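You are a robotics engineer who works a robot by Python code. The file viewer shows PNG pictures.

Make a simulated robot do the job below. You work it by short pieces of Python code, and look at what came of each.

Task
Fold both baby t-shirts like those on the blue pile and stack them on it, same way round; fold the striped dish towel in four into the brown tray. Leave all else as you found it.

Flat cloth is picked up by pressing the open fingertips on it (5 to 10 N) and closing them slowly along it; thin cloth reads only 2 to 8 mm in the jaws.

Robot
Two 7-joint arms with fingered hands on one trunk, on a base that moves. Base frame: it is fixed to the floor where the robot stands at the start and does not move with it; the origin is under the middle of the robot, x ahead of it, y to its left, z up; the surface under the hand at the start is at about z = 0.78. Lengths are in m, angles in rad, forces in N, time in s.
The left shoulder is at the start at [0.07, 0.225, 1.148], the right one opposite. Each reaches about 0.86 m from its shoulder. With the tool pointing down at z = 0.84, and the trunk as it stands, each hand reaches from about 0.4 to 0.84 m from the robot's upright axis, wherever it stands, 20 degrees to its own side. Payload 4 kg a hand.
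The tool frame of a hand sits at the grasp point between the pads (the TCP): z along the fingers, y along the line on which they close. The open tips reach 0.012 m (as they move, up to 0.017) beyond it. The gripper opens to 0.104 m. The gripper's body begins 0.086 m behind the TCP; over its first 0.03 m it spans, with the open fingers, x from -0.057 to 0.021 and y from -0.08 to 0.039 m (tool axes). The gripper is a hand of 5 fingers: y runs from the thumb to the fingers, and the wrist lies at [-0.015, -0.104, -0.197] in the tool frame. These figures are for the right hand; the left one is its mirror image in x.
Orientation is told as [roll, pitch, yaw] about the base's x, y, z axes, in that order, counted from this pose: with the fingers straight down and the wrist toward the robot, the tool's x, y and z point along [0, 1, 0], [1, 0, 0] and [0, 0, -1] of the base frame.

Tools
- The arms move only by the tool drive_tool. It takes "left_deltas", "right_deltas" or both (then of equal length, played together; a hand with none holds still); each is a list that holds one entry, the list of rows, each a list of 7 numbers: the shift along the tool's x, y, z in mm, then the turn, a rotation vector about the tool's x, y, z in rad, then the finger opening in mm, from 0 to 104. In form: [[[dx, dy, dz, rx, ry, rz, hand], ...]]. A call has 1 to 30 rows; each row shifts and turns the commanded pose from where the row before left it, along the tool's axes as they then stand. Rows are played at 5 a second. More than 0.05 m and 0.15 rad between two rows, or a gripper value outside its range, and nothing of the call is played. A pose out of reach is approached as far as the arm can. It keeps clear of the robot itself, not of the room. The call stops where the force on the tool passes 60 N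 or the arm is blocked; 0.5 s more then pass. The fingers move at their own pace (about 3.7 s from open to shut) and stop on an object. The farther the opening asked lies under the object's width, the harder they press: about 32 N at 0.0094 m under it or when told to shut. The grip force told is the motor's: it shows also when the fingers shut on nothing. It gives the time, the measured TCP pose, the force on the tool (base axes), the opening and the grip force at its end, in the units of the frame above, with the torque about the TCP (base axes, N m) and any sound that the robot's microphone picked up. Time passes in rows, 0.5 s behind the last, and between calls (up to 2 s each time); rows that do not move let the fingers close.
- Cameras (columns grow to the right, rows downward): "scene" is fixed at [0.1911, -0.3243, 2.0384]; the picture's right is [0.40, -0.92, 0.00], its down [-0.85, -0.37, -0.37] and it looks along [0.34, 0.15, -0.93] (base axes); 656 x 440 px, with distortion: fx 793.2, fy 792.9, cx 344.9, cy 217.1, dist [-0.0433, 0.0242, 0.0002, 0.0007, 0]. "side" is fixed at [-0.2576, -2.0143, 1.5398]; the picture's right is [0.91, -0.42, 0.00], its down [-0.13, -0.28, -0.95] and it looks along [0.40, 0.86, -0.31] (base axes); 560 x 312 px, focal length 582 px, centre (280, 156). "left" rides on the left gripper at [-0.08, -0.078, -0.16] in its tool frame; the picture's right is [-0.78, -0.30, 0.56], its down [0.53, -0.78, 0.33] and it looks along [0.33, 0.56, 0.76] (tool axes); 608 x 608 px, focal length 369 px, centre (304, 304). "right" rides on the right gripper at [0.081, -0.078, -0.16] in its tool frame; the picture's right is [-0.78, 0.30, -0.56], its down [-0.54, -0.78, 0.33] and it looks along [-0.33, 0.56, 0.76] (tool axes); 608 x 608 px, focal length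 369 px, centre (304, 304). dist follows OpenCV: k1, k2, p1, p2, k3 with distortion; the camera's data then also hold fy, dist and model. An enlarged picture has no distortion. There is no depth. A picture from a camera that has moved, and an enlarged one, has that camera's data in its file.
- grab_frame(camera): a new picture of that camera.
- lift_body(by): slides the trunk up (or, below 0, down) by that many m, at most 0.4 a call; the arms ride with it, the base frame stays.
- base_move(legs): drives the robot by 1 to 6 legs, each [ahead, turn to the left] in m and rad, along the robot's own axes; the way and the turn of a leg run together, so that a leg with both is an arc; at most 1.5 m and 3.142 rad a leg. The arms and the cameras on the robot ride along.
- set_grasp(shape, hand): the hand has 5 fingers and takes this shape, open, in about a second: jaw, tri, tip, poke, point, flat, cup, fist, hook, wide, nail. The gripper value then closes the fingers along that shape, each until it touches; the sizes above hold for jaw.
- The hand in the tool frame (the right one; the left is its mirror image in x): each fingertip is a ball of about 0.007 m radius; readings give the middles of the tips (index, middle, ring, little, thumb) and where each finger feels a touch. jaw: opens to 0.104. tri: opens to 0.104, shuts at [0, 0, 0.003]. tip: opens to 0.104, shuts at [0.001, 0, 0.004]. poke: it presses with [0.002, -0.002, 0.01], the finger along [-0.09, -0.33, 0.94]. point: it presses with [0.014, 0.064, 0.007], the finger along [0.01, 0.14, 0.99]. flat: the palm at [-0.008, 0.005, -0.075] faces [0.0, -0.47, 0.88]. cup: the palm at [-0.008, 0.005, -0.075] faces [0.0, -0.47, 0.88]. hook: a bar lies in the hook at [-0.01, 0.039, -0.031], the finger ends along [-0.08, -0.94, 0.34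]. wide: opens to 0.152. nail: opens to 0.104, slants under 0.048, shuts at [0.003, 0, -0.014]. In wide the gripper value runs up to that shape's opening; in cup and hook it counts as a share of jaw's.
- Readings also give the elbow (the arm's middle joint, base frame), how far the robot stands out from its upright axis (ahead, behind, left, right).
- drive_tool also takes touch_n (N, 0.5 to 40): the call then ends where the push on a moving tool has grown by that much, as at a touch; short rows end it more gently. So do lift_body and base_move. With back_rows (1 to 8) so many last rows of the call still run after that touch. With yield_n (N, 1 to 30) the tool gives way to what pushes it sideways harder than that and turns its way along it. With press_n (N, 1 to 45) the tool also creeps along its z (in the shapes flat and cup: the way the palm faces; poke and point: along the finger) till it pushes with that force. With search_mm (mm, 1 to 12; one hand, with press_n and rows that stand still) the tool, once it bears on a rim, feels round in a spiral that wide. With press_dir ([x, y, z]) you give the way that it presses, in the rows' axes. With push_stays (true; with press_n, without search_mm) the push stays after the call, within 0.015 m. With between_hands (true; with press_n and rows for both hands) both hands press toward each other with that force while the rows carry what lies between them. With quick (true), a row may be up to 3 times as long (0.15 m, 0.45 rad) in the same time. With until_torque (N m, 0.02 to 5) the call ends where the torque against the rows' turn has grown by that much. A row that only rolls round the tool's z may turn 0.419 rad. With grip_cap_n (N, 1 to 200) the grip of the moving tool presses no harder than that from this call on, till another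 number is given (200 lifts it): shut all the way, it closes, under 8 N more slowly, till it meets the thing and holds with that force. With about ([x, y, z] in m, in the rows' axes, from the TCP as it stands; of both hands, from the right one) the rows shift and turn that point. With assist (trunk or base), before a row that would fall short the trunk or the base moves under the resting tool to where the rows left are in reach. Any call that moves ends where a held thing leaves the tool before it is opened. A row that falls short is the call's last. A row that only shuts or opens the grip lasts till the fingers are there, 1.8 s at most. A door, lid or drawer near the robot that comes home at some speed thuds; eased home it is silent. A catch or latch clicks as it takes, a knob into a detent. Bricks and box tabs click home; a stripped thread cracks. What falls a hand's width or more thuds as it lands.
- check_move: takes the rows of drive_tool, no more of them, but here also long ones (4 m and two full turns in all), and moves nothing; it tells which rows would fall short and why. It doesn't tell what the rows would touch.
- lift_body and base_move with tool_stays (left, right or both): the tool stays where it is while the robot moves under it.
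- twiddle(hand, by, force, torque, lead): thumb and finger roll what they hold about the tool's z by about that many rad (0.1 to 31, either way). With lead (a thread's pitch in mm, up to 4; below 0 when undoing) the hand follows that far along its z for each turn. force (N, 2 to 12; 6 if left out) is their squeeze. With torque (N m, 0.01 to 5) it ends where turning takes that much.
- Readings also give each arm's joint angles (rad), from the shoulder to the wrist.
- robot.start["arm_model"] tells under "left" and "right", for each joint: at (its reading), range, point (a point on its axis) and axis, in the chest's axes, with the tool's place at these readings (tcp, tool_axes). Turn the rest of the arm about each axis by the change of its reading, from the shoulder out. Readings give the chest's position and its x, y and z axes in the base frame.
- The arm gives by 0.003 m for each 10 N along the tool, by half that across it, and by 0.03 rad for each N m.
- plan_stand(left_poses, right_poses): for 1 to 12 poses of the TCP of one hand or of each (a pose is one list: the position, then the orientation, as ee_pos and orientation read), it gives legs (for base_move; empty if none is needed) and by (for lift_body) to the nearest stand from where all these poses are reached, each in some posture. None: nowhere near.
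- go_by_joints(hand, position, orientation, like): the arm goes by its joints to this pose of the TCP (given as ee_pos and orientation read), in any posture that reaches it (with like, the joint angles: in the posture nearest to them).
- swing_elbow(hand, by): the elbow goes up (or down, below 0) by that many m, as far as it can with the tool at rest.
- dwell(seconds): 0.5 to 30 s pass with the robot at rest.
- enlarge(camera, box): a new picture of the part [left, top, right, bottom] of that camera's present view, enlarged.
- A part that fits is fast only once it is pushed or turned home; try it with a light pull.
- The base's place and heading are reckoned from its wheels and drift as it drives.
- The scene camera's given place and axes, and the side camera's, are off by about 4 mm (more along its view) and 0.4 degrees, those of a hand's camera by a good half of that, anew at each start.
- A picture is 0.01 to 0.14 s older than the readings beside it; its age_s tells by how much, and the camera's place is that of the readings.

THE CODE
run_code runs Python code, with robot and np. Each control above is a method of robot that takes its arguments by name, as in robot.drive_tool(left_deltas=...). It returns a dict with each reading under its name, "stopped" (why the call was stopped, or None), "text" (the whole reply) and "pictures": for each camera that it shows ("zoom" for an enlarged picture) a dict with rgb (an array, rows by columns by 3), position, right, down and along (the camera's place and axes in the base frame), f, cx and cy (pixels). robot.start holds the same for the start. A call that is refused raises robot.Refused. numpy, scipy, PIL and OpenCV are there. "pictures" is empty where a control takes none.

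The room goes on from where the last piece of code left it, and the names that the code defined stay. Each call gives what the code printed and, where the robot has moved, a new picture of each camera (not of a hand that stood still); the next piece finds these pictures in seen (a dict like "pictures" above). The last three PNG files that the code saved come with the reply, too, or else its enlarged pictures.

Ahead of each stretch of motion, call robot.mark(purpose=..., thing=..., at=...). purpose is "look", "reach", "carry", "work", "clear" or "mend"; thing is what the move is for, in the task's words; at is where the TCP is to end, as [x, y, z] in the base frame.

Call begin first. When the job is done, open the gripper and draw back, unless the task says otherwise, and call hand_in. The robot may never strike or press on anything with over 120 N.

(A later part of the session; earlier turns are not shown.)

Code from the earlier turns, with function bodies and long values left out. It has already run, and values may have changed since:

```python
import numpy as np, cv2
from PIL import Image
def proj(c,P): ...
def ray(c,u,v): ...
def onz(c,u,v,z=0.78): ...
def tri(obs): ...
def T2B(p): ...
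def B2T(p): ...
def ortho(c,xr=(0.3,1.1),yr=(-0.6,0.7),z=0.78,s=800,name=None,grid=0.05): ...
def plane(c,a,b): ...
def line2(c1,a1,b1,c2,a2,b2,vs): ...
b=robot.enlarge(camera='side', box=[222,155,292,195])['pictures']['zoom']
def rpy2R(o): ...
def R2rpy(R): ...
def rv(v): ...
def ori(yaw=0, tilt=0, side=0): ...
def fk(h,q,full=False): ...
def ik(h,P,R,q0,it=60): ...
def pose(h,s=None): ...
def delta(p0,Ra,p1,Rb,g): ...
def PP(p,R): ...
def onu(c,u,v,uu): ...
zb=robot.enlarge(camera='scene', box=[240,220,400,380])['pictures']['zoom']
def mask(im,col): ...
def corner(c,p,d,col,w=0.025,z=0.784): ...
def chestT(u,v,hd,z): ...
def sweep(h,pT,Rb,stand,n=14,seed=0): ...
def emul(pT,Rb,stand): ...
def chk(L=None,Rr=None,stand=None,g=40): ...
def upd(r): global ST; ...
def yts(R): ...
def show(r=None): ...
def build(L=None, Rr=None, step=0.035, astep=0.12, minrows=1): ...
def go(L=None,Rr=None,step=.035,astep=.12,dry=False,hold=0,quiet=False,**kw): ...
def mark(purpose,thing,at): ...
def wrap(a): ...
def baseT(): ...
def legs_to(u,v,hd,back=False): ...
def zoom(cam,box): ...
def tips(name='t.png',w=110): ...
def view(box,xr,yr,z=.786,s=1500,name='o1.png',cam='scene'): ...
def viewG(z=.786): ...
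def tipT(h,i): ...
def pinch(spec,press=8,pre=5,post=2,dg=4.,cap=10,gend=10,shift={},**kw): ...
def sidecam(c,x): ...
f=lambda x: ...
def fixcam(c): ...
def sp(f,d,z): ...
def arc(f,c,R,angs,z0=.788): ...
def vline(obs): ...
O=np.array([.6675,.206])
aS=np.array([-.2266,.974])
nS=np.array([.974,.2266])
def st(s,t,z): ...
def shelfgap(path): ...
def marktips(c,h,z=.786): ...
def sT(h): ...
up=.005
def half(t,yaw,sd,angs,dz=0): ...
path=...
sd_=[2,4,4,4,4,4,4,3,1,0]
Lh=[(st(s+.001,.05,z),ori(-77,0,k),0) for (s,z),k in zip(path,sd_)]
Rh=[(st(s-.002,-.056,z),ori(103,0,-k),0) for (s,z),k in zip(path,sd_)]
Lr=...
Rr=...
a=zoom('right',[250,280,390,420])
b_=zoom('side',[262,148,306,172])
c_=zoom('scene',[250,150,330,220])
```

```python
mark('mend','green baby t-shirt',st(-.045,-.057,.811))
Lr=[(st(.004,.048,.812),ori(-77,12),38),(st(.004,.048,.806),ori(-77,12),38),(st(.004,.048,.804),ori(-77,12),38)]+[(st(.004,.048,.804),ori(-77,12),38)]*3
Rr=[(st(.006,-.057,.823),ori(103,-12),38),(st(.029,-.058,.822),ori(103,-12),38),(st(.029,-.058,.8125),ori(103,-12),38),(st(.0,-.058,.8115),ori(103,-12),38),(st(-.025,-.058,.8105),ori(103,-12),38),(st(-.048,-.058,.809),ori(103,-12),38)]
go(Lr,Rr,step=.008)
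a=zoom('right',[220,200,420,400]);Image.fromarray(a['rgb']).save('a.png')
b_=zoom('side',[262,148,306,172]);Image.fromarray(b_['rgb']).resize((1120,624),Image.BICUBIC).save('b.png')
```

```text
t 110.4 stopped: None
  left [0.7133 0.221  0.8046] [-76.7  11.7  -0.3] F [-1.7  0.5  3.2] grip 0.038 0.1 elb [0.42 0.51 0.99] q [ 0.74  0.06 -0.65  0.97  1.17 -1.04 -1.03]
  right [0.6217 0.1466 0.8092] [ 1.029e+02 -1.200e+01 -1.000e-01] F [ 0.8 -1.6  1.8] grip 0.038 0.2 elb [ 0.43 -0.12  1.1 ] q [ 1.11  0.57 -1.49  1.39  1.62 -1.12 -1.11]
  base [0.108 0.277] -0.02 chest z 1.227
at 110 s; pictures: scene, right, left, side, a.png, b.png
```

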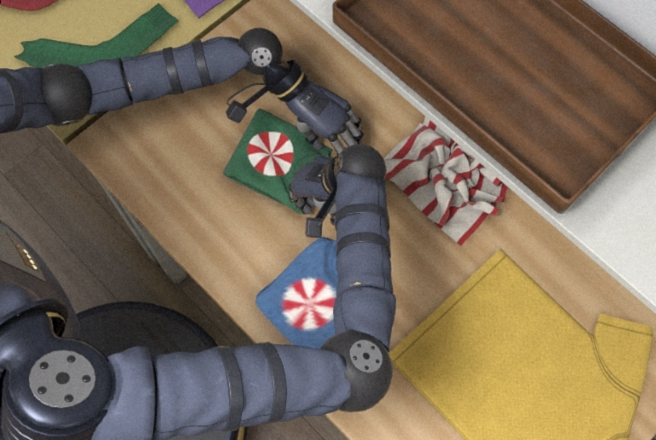

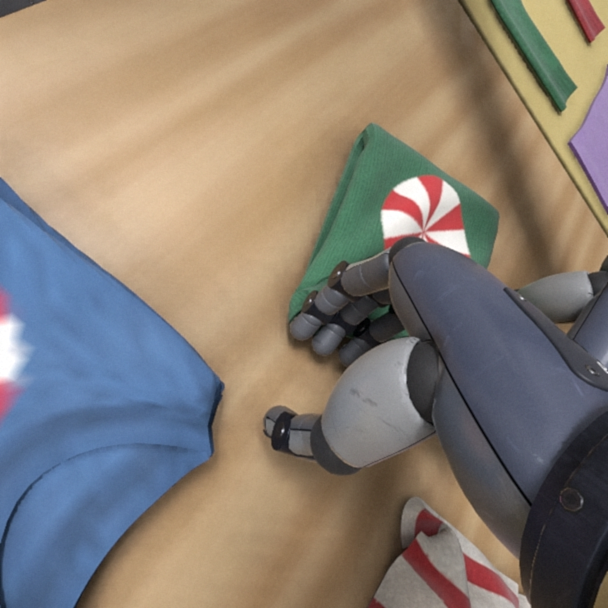

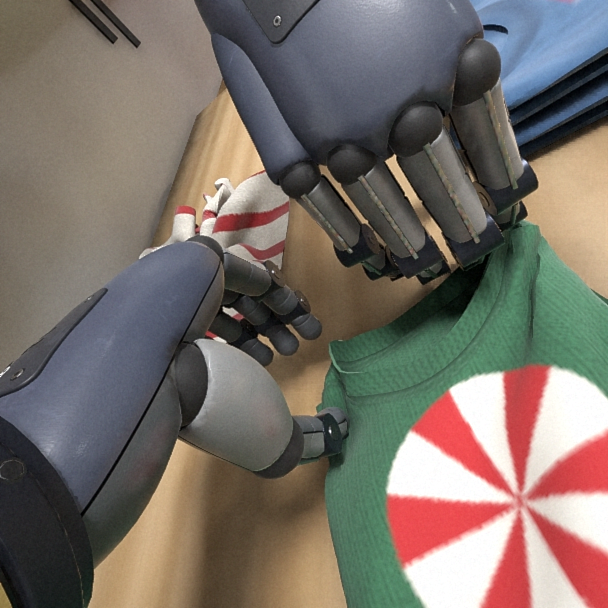

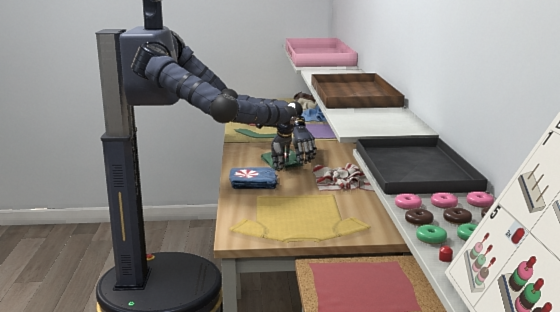

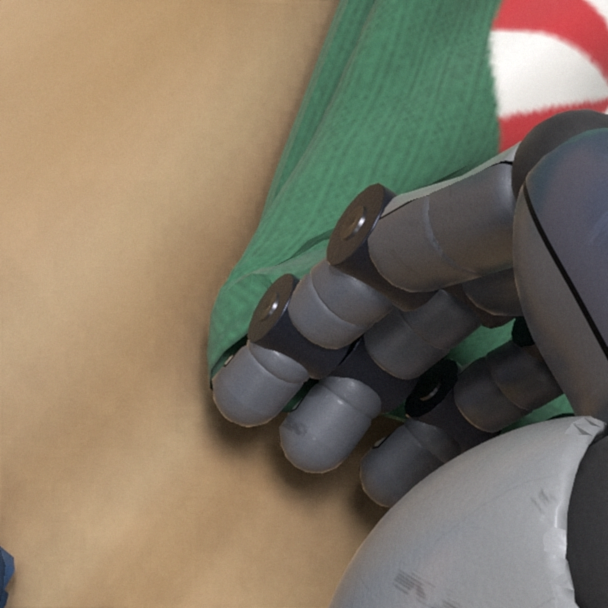

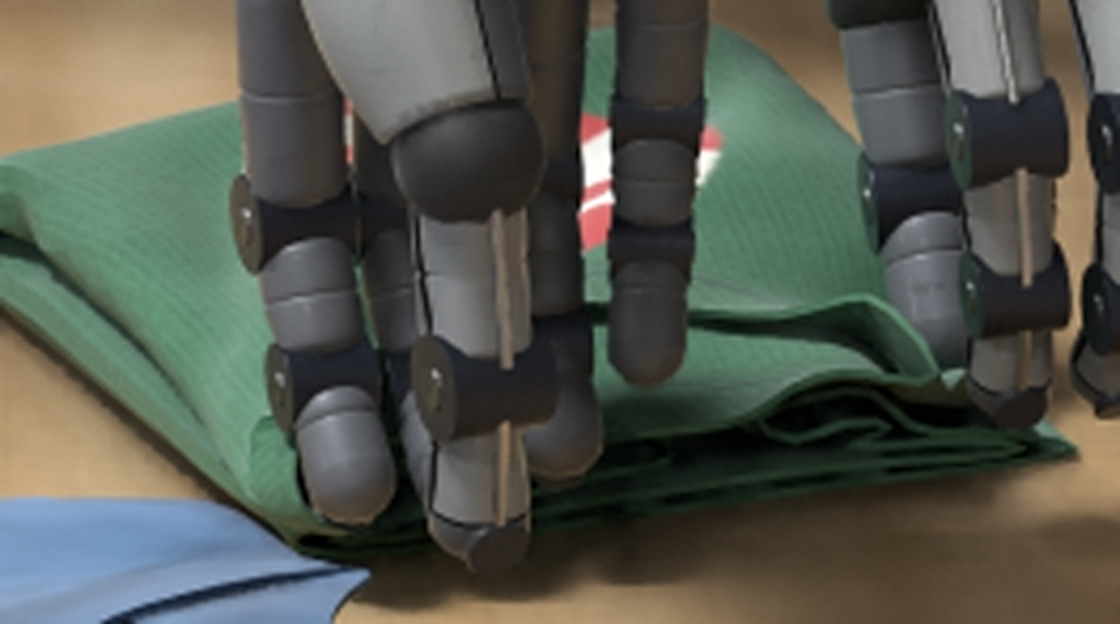

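```python
def rot2(v,deg):
    c,s=np.cos(np.radians(deg)),np.sin(np.radians(deg));return np.array([c*v[0]-s*v[1],s*v[0]+c*v[1]])
def carry_wp(yR,yL,rot=72):
    pR=np.array([.618,.205]);pL=np.array([.708,.235]);m=(pR+pL)/2;d=(pL-pR)/2
    L=[([*pL,.85],ori(yL)),([*pL,.795],ori(yL))];R_=[([*pR,.85],ori(yR)),([*pR,.795],ori(yR))]
    for c,z,k in[((.62,.33),.96,0),((.55,.22),1.0,.5),((.47,.048),.985,1),((.55,.048),.92,1),((.585,.048),.835,1)]:
        e=rot2(d,rot*k);L.append(([*(np.array(c)+e),z],ori(yL+rot*k)));R_.append(([*(np.array(c)-e),z],ori(yR+rot*k)))
    return L,R_
for yR,yL in[(10,-70),(-15,-85),(-35,-105),(18,-55)]:
    print(yR,yL,chk(*carry_wp(yR,yL)))
```

```text
10 -70 every row is in reach
-15 -85 every row is in reach
-35 -105 right hand would fall short: row 5 (row 5: joint 4 at its end (1 is at the shoulder); short by 0.123 m and 0.419 rad; another posture of the arm reaches the last pose; with assist the robot looks for a place from which the rows are in reach)
18 -55 every row is in reach
at 110 s; pictures: scene, side
```

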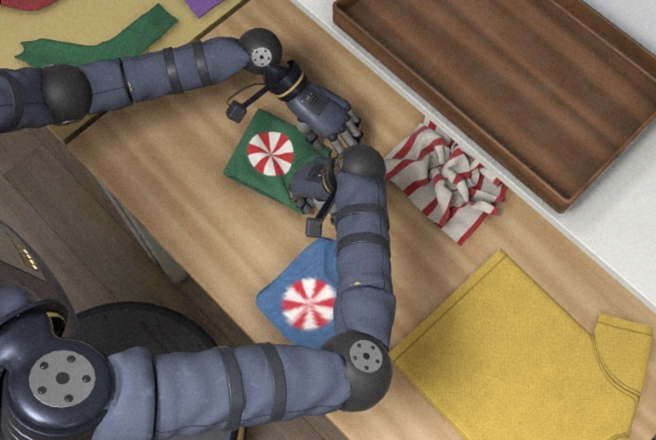

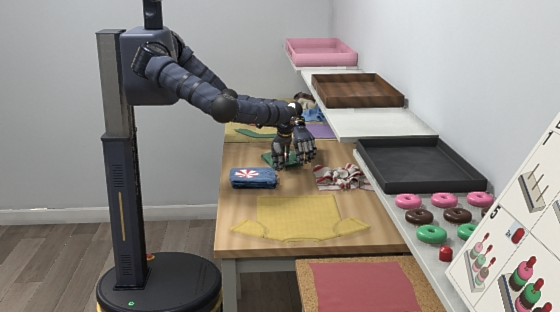

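```python
Lr=[(st(.004,.048,.804),ori(-77,12),38)]
Rr=[(st(-.066,-.058,.807),ori(103,-12),38)]
go(Lr,Rr,step=.008,quiet=True)
mark('reach','green baby t-shirt',[.62,.205,.80])
Lr=[([.714,.224,.83],ori(-80,8),42),([.715,.235,.855],ori(-86,4),42),([.715,.24,.86],ori(-90,2),42)]
Rr=[([.622,.125,.835],ori(92,-8),42),([.61,.15,.865],ori(45,0),42),([.605,.18,.865],ori(-5,2),42)]
go(Lr,Rr,step=.025,astep=.14,dry=True);go(Lr,Rr,step=.025,astep=.14)
view([190,80,370,240],(.52,.78),(.13,.41),z=.797,s=2500);tips(w=220);b_=zoom('side',[255,145,315,175]);Image.fromarray(b_['rgb']).resize((1120,624),Image.BICUBIC).save('b.png')
```

```text
15 rows; shelf gap {'left': -0.006, 'right': 0.072}
every row is in reach
t 114.9 stopped: None
  left [0.7145 0.2395 0.8588] [-90.   2.   0.] F [-2.   0.3  0.7] grip 0.0419 0.0 elb [0.46 0.5  1.04] q [ 0.92  0.06 -0.72  0.93  1.18 -1.32 -1.08]
  right [0.6049 0.1804 0.8655] [-4.9  1.7  0.1] F [ 0.  -2.2  0.5] grip 0.0406 0.1 elb [ 0.39 -0.12  1.04] q [ 0.83  0.57 -1.28  2.    0.3  -1.53  1.34]
  base [0.108 0.277] -0.022 chest z 1.227
at 115 s; pictures: scene, right, left, side, o1.png, t.png, b.png
```

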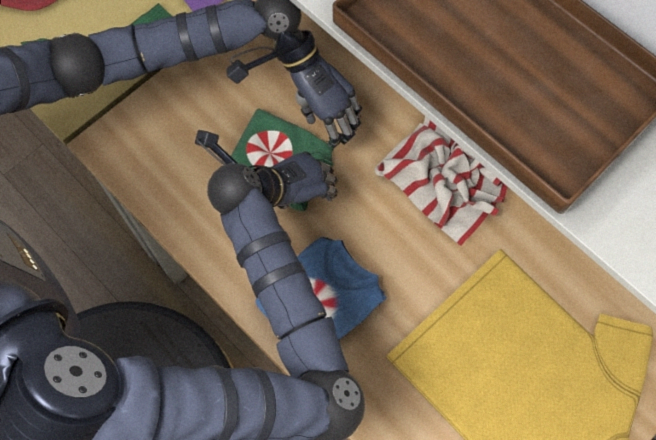

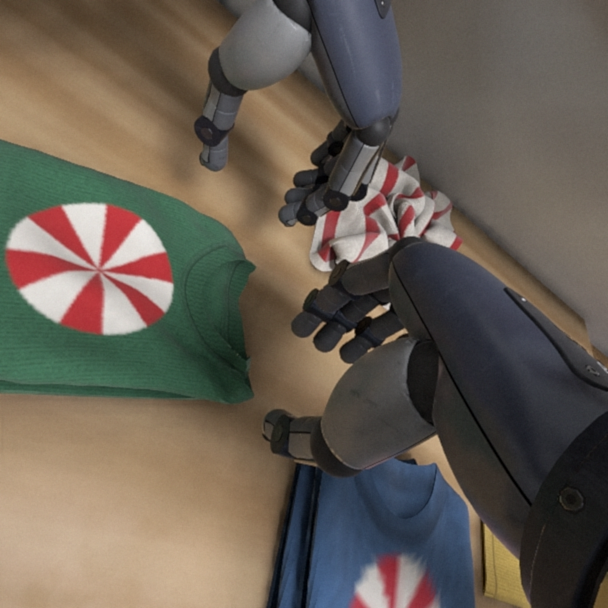

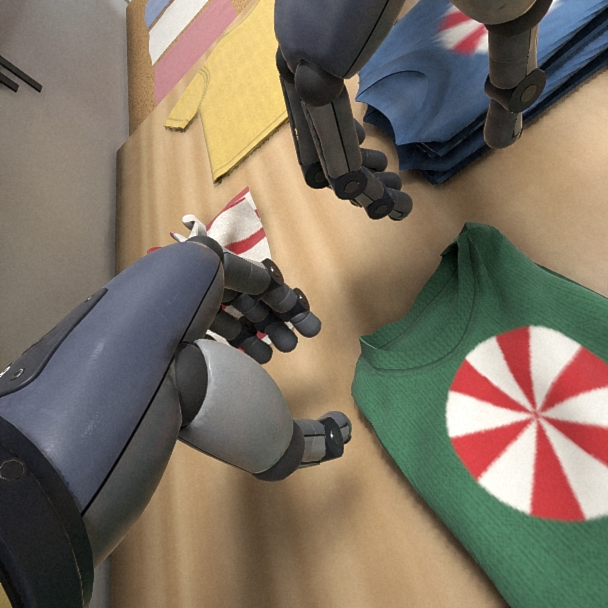

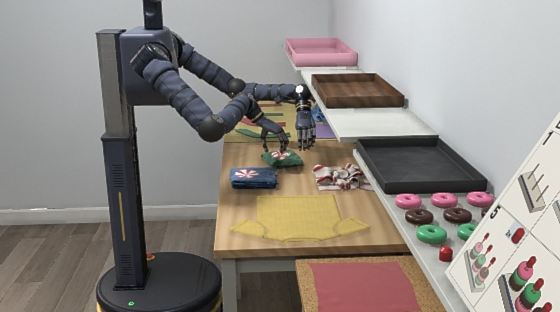

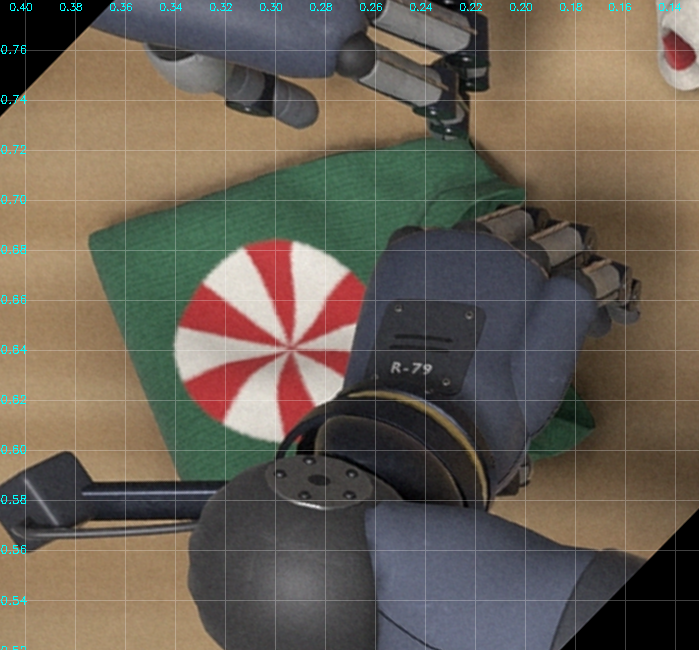

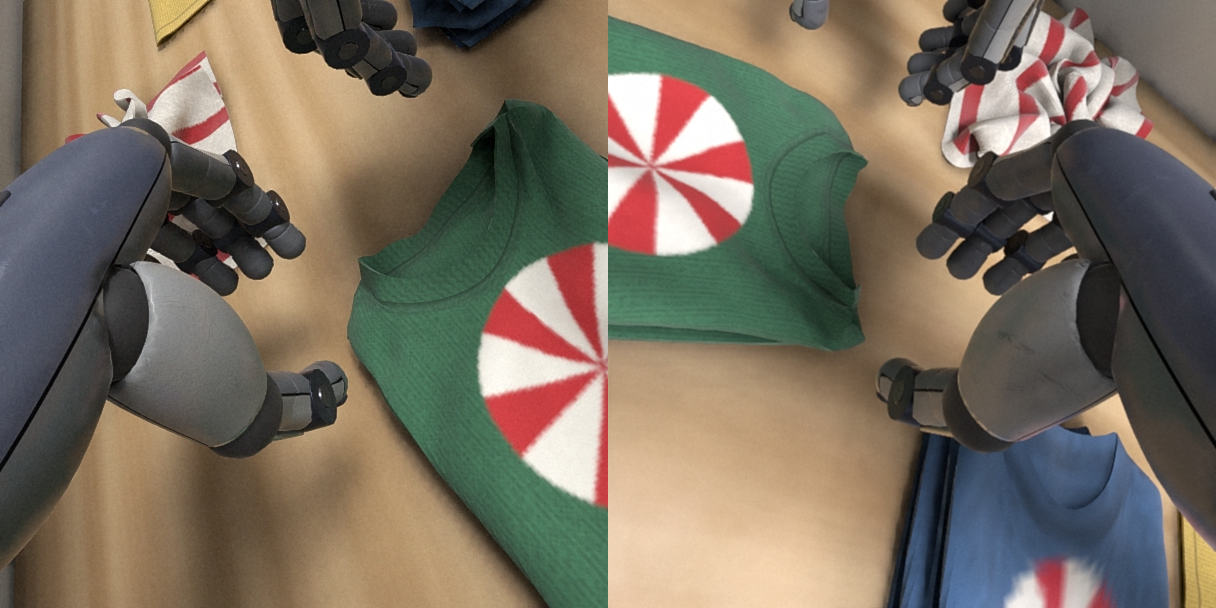

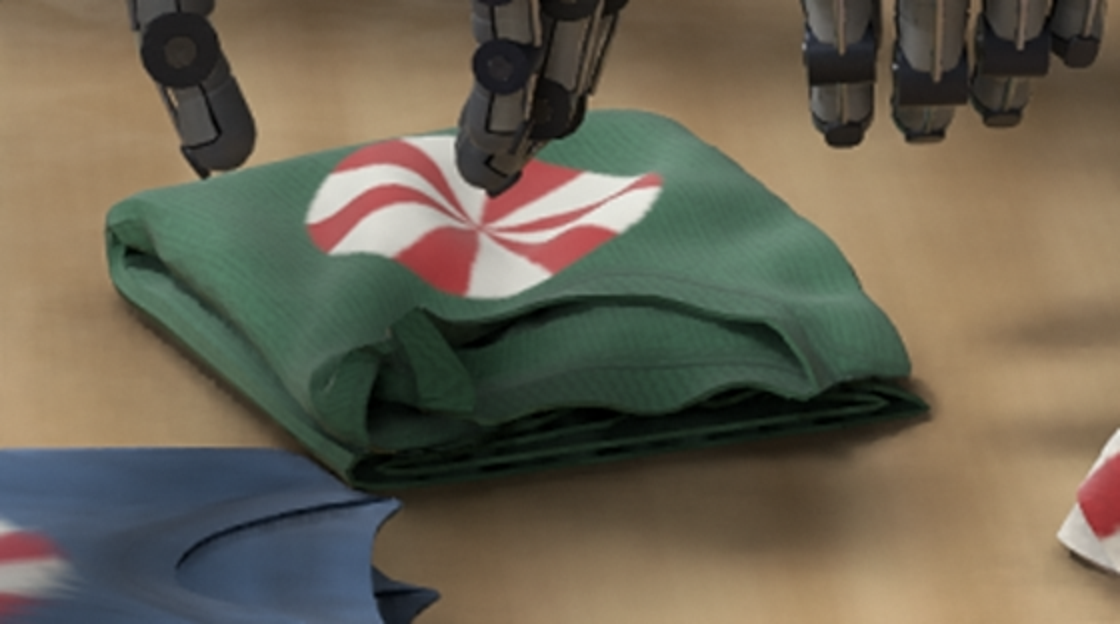

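```python
a_=ortho(seen['left'],(0.53,0.76),(0.14,0.40),z=0.797,s=2200,grid=0.02);b_=ortho(seen['right'],(0.53,0.76),(0.14,0.40),z=0.797,s=2200,grid=0.02)
Image.fromarray(np.hstack([a_,b_])).save('o2.png')
sd=zoom('side',[255,145,315,175])
for n,p in dict(hemnear=(355,485),hemfar=(930,408)).items(): print(n,B2T(onz(sd,p[0]/2,p[1]/2,.782)).round(4))
zb2=fixcam(zb);sb=fixcam(b)if False else zoom('side',[222,155,292,195])
for n,p1,p2 in[('collarL',(387,56),(432,119)),('collarR',(489,152),(445,188)),('print',(300,231),(198,152))]:
    P,e=tri([(zb2,*p1),(sb,*p2)]);print(n,B2T(P).round(4),e)
ortho(zb2,(0.4,0.66),(-0.07,0.19),z=0.815,s=2500,name='o1.png',grid=0.02);
```

```text
hemnear [0.607  0.1851 0.782 ]
hemfar [0.7314 0.2244 0.782 ]
collarL [0.612  0.0875 0.8123] [[0.0, 0.0], [0.1, 0.2]]
collarR [0.6137 0.0038 0.8081] [[-0.0, 0.1], [0.2, 0.2]]
print [0.5005 0.0455 0.814 ] [[-0.2, 0.3], [0.5, 0.1]]
at 115 s; pictures: o2.png, o1.png
```

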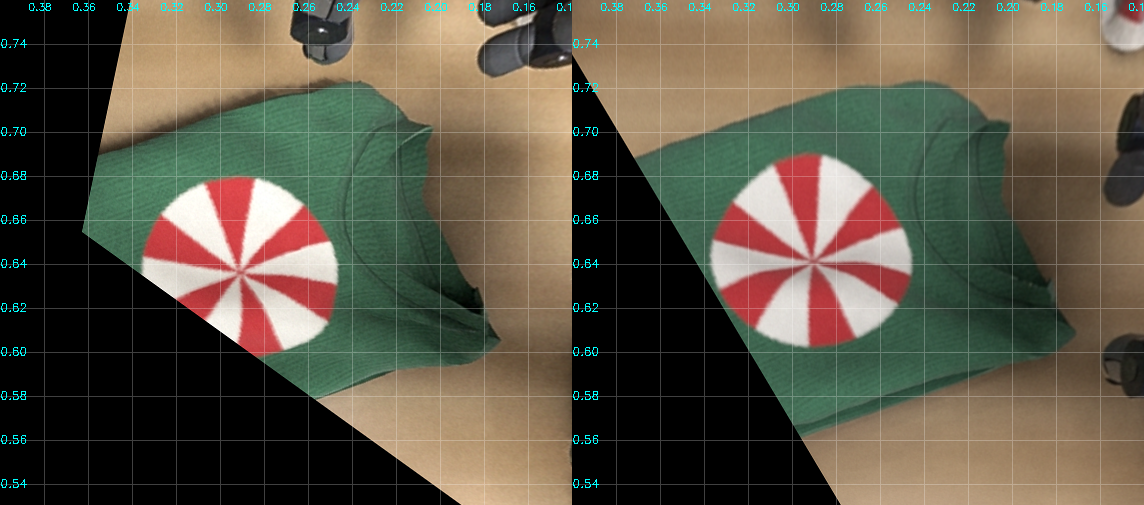

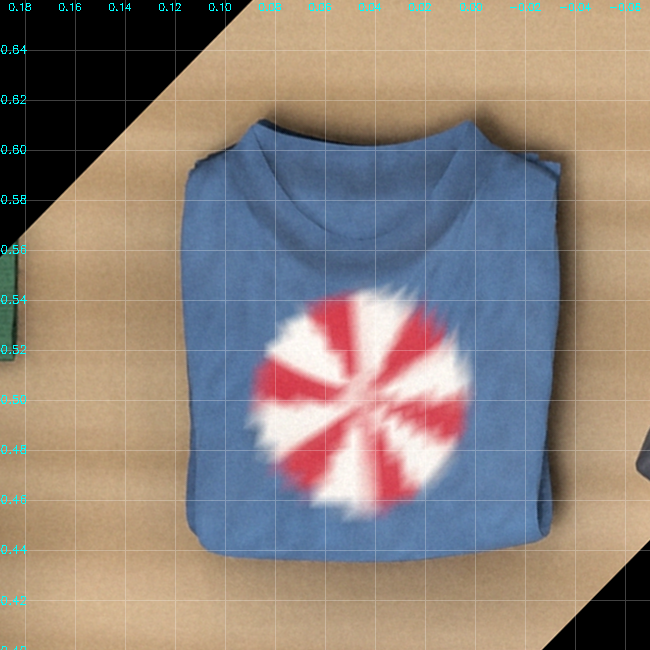

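```python
PO=np.array([.666,.204]);cP=np.array([.326,-.945]);lP=np.array([.945,.326])
def pk(c,l,z): return [*(PO+cP*c+lP*l),z]
def pair(m,ang,z,sp=.099,yoff=0,lean=0,tilt=0,g=0,lL=.046):
    # m: package centre line point under the pinches, ang: collar direction (deg)
    l=rot2([0,1],ang);m=np.array(m)
    return ([*(m+l*lL),z],ori(ang+yoff,tilt,lean),g),([*(m+l*(lL-sp)),z],ori(ang+180+yoff,-tilt,-lean),g)
for yoff in(0,-15):
    m0=PO+cP*-.041
    W=[pair(m0,-71,.86,yoff=yoff),pair(m0,-71,.795,yoff=yoff),pair(m0-cP*.05,-71,.90,yoff=yoff,lean=5),pair((.60,.30),-65,.97,yoff=yoff,lean=5),pair((.53,.18),-35,.985,yoff=yoff),pair((.46,.043),0,.975,yoff=yoff),pair((.51,.043),0,.92,yoff=yoff),pair((.555,.043),0,.84,yoff=yoff)]
    L=[w[0] for w in W];Rr=[w[1] for w in W]
    L=[([.71,.24,.86],ori(-85))]+L;Rr=[([.60,.18,.865],ori(50))]+Rr
    print(yoff,chk(L,Rr),shelfgap(build(L,Rr)[1]))
```

```text
0 every row is in reach {'left': -0.004, 'right': 0.06}
-15 every row is in reach {'left': -0.004, 'right': 0.06}
at 115 s; pictures: scene, side
```

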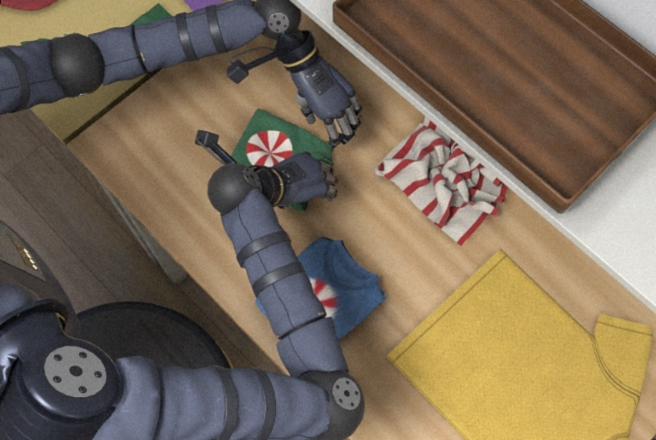

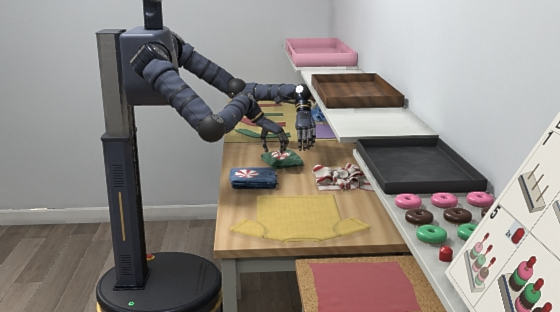

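```python
mark('reach','green baby t-shirt',pk(-.043,.046,.80))
m0=PO+cP*-.043
w1=pair(m0,-71,.835,g=44);w2=pair(m0,-71,.813,g=44)
L=[([.705,.25,.848],ori(-80,2),44),(w1[0][0],ori(-71,2),44),(w2[0][0],ori(-71,2),44)]
Rr=[([.598,.20,.86],ori(62,2),44),(w1[1][0],ori(106,2),44),(w2[1][0],ori(109,2),44)]
go(L,Rr,step=.025,astep=.145,dry=True);go(L,Rr,step=.025,astep=.145)
a,b_=tips(w=130);Image.fromarray(np.hstack([marktips(a,'left',.795),marktips(b_,'right',.795)])).save('t.png')
b_=zoom('side',[255,145,315,175]);Image.fromarray(b_['rgb']).save('b.png')
```

```text
16 rows; shelf gap {'left': -0.002, 'right': 0.075}
every row is in reach
t 118.6 stopped: None
  left [0.6951 0.2599 0.8118] [-71.    2.1   0.1] F [-0.4  0.1  0.2] grip 0.0432 0.1 elb [0.41 0.54 0.99] q [ 0.71  0.17 -0.72  1.2   0.98 -1.13 -0.71]
  right [0.6017 0.2275 0.8127] [109.2   1.9  -0. ] F [-0.5 -0.9  1.5] grip 0.0436 0.0 elb [ 0.44 -0.09  1.08] q [ 1.07  0.47 -1.47  1.31  1.84 -1.07 -1.31]
  base [0.108 0.277] -0.022 chest z 1.2282
at 119 s; pictures: scene, right, left, side, t.png, b.png
```

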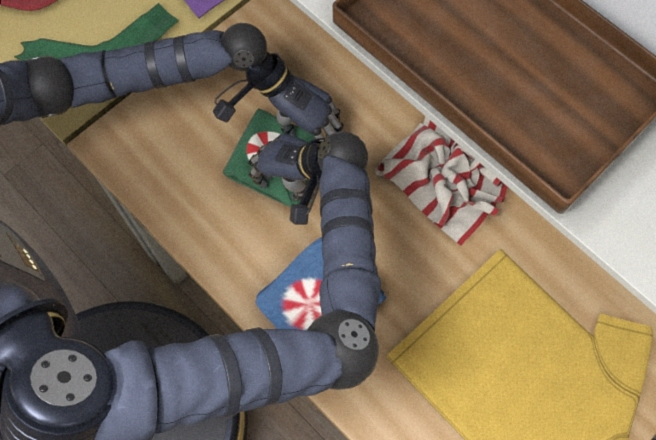

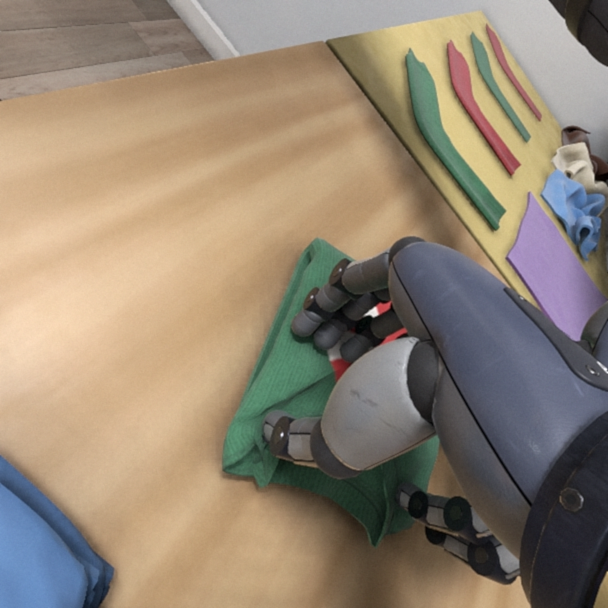

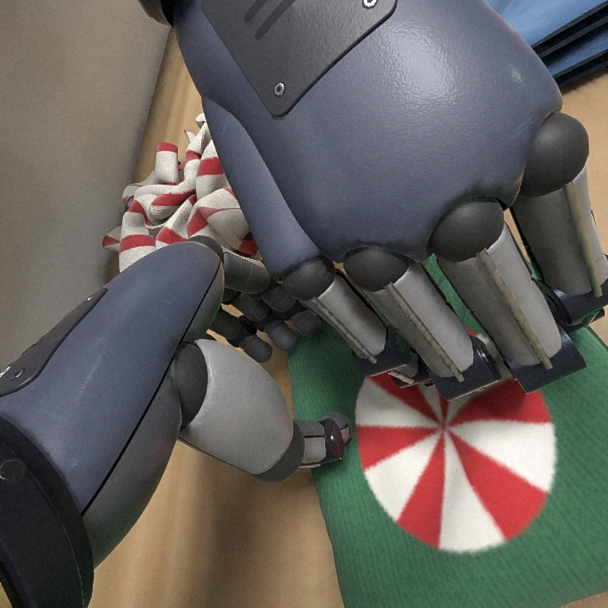

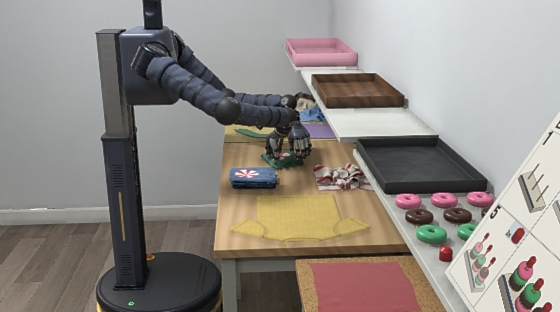

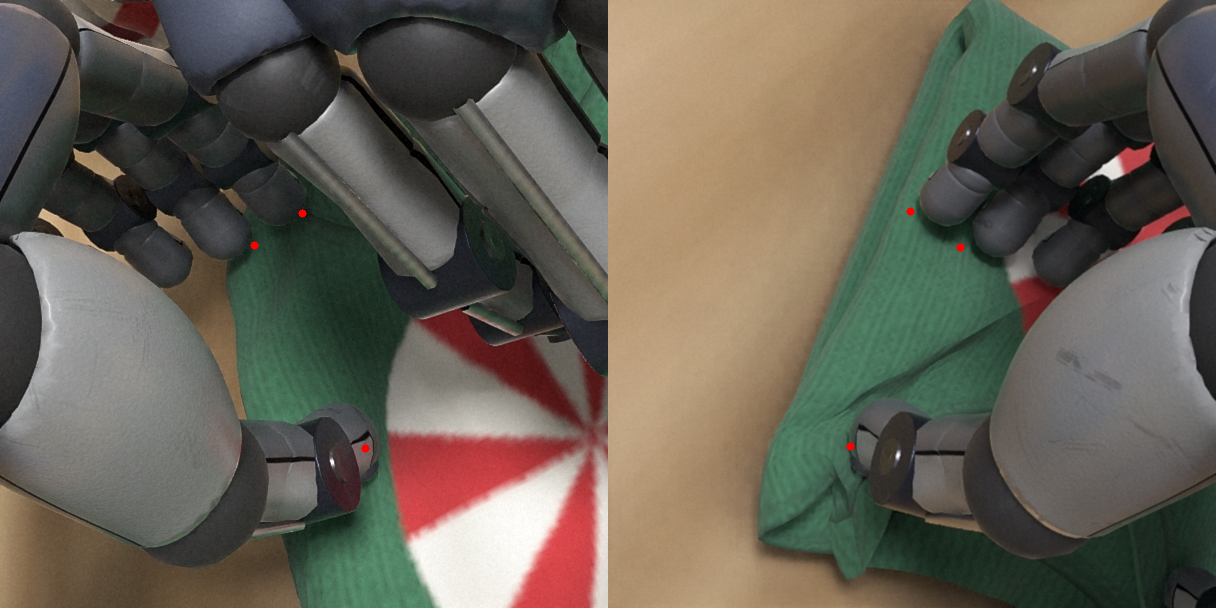

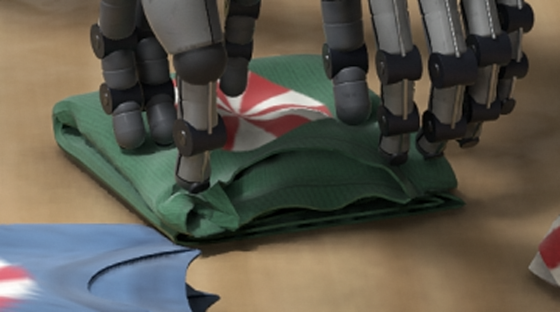

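```python
mark('carry','green baby t-shirt',[.56,.09,.84])
pinch({'left':-1.45,'right':1},pre=7,cap=12,gend=12,shift={'left':[*(-.003*cP),0]})
a,b_=tips(w=130);s1=zoom('side',[255,145,315,175])
def cl(h):
    p=B2T(pose(h)[0]);return round(float((p[:2]-PO)@cP),4),round(float((p[:2]-PO)@lP),4),round(float(p[2]),4)
print(cl('left'),cl('right'))
W=[pair(PO+cP*c,-71,z+up,lean=k) for c,z,k in[(-.066,.812,0),(-.074,.835,2),(-.088,.855,4)]]
go([w[0] for w in W],[w[1] for w in W],step=.012)
c_,d_=tips(w=200);s2=zoom('side',[250,135,320,175])
Image.fromarray(np.vstack([np.hstack([a['rgb'],b_['rgb']]),np.hstack([c_['rgb'],d_['rgb']])])).save('t.png')
Image.fromarray(np.hstack([s1['rgb'],s2['rgb']])).save('b.png')
```

```text
t 122.6 stopped: None
  left [0.687  0.2813 0.7982] [-71.    2.6   0.2] F [-1.  -3.2  8.9] grip 0.0158 12.0 elb [0.4  0.55 0.98] q [ 0.66  0.22 -0.7   1.23  1.   -1.12 -0.75]
  right [0.5963 0.2419 0.7988] [109.2   1.8  -0.3] F [ 1.2 -4.   8. ] grip 0.0142 12.1 elb [ 0.44 -0.07  1.08] q [ 1.05  0.43 -1.48  1.29  1.82 -1.04 -1.3 ]
  base [0.108 0.277] -0.022 chest z 1.2282
left [[-0.0057, 0.0154, 0.0038], [0.0108, 0.0156, 0.0036], [0.0266, 0.0106, 0.0], [0.0428, 0.0126, -0.012], [-0.0008, -0.0074, 0.0002]]
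right [[0.006, 0.012, 0.0028], [-0.011, 0.0125, 0.0031], [-0.0266, 0.01, 0.0], [-0.0431, 0.0116, -0.0118], [0.0015, -0.0082, 0.0004]]
(-0.0662, 0.045, 0.7982) (-0.0586, -0.0535, 0.7988)
t 126.7 stopped: None
  left [0.6803 0.3053 0.8555] [-71.   -0.6   4. ] F [-1.3 -1.4 -0.5] grip 0.0102 12.2 elb [0.4  0.58 0.99] q [ 0.69  0.3  -0.71  1.46  0.94 -1.25 -0.6 ]
  right [0.5875 0.2711 0.8581] [ 1.089e+02 -1.000e-01 -3.600e+00] F [ 1.4 -2.4  0.5] grip 0.0079 12.5 elb [ 0.45 -0.08  1.1 ] q [ 1.14  0.45 -1.48  1.5   1.71 -1.02 -1.07]
  base [0.108 0.277] -0.022 chest z 1.2281
at 127 s; pictures: scene, right, left, side, t.png, b.png
```

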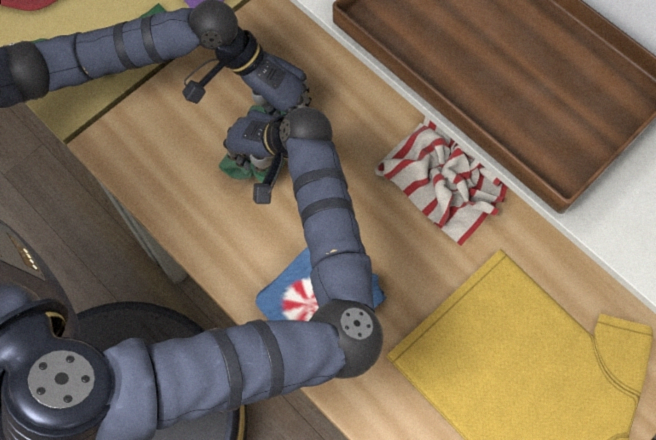

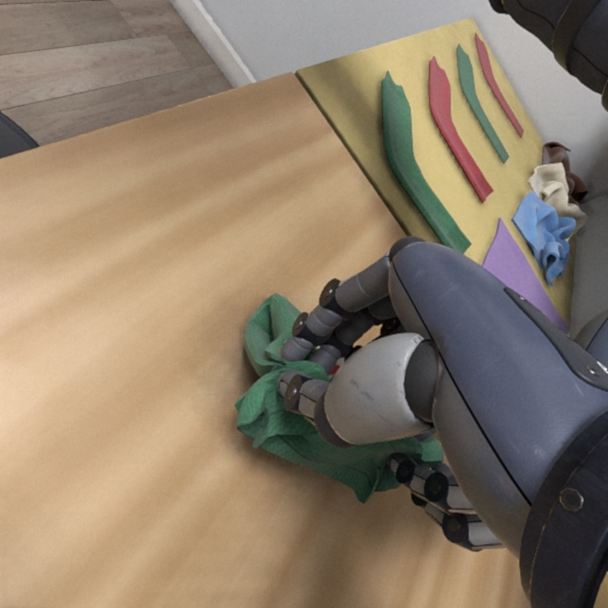

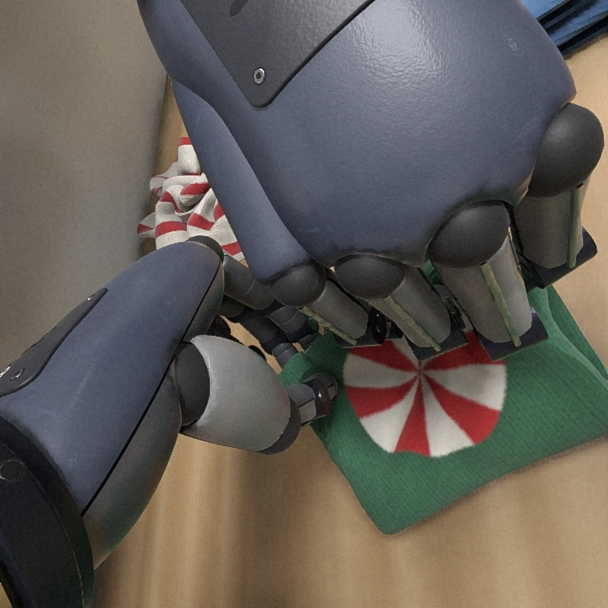

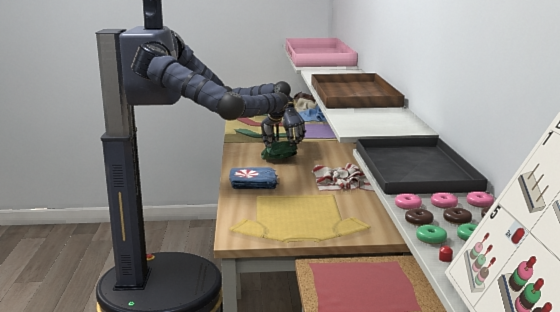

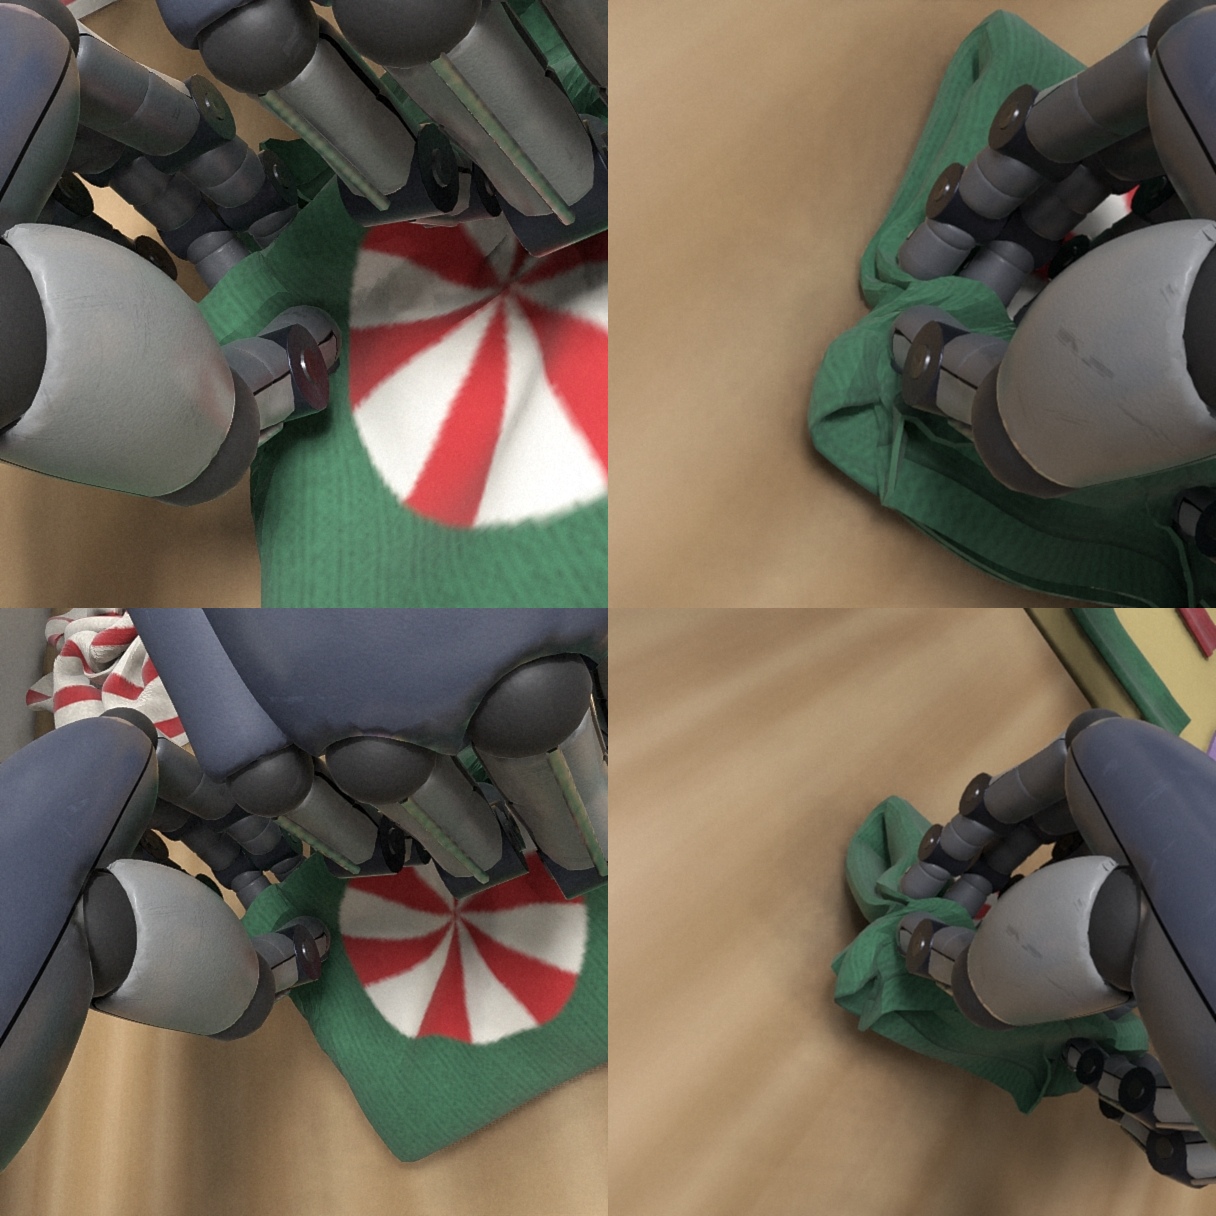

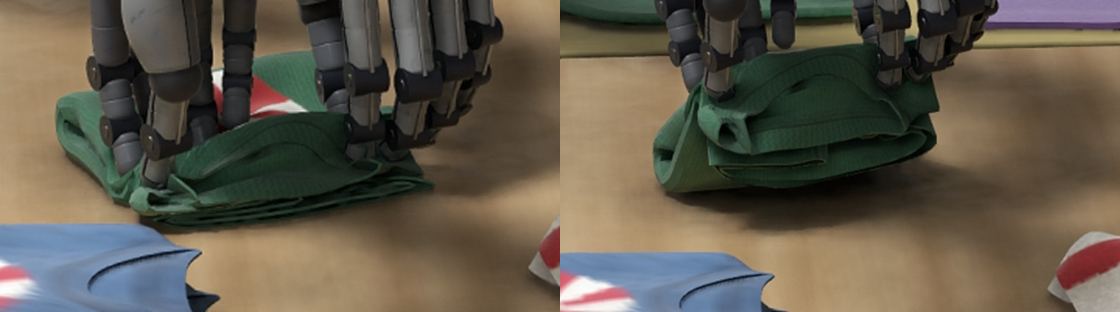

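```python
s2=zoom('side',[256,138,304,168]);Image.fromarray(s2['rgb']).resize((1120,624),Image.BICUBIC).save('b.png')
Image.fromarray(zoom('right',[220,280,380,440])['rgb']).save('a.png')
Image.fromarray(zoom('scene',[210,130,290,200])['rgb']).save('c.png')
```

```text
at 127 s; pictures: b.png, a.png, c.png
```

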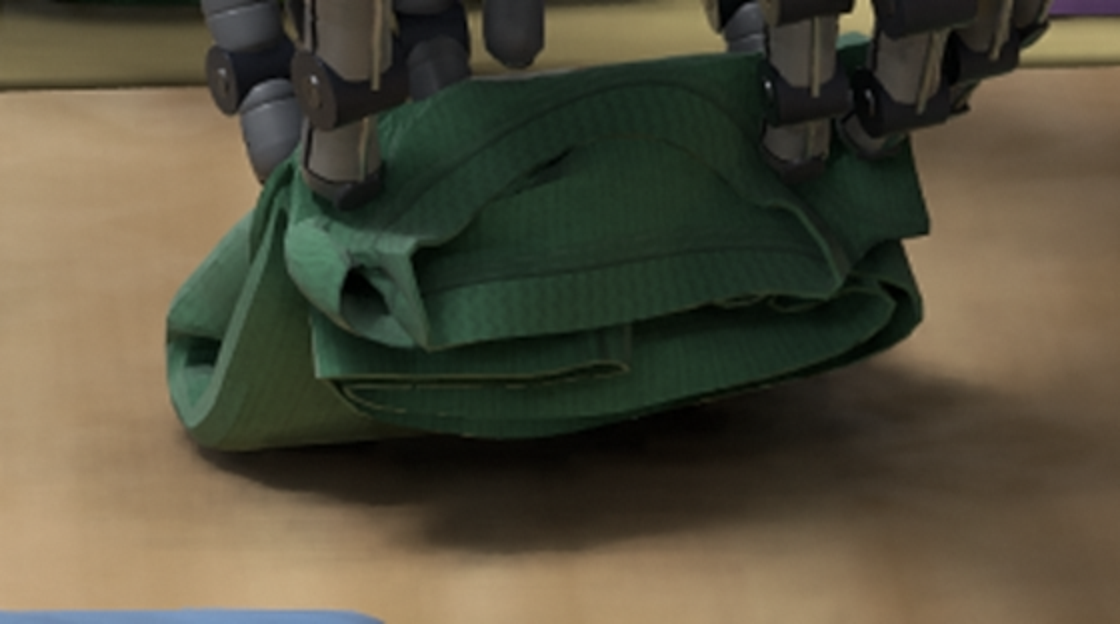

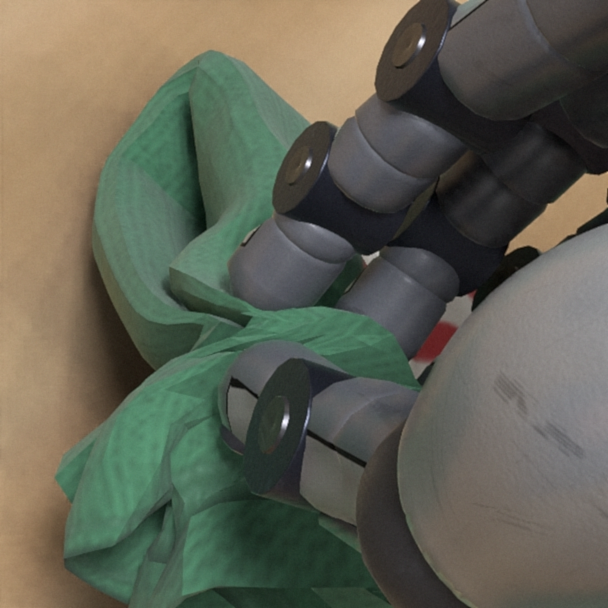

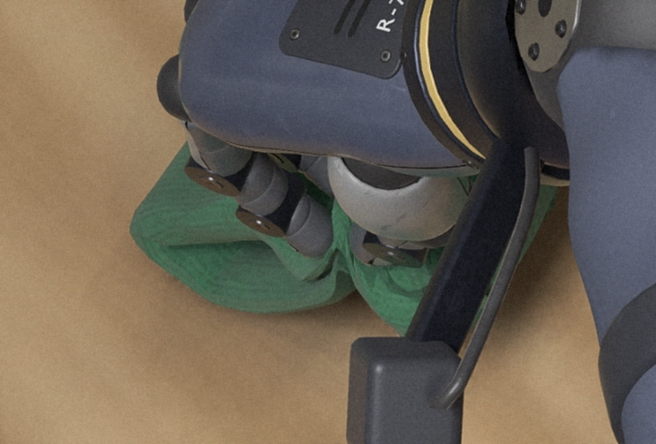

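```python
def pairT(m,ang,z,tilt=0,lean=0,g=0,sp=.099,lL=.046):
    return pair(m,ang,z,sp=sp,lean=lean,tilt=tilt,g=g,lL=lL)
W=[pairT((.625,.305),-69,.895,lean=4),pairT((.60,.285),-60,.93,lean=3),pairT((.56,.22),-42,.94),pairT((.51,.13),-20,.94),pairT((.472,.065),-5,.935),pairT((.462,.043),0,.925)]
L=[w[0] for w in W];Rr=[w[1] for w in W]
go(L,Rr,step=.025,astep=.09,dry=True)
rows,path=build(L,Rr,.025,.09)
if min(shelfgap(path).values())>.01:
    go(L,Rr,step=.025,astep=.09)
    s2=zoom('side',[210,125,310,195]);Image.fromarray(s2['rgb']).resize((1120,624),Image.BICUBIC).save('b.png');tips(w=230)
```

```text
19 rows; shelf gap {'left': 0.062, 'right': 0.09}
every row is in reach
t 131.4 stopped: None
  left [0.4629 0.0887 0.9253] [-0.1  0.1 -0.1] F [-1.7 -0.4 -0.1] grip 0.0092 11.8 elb [0.43 0.39 1.03] q [ 0.91 -0.26 -1.48  1.73  0.26 -2.01  1.61]
  right [ 0.4628 -0.01    0.9239] [-179.8   -0.2    0. ] F [-0.  -1.   1.4] grip 0.0076 12.4 elb [ 0.36 -0.22  1.16] q [ 1.24  1.   -1.49  1.89  1.84 -1.85 -2.22]
  base [0.108 0.277] -0.022 chest z 1.227
at 133 s; pictures: scene, right, left, side, b.png, t.png
```

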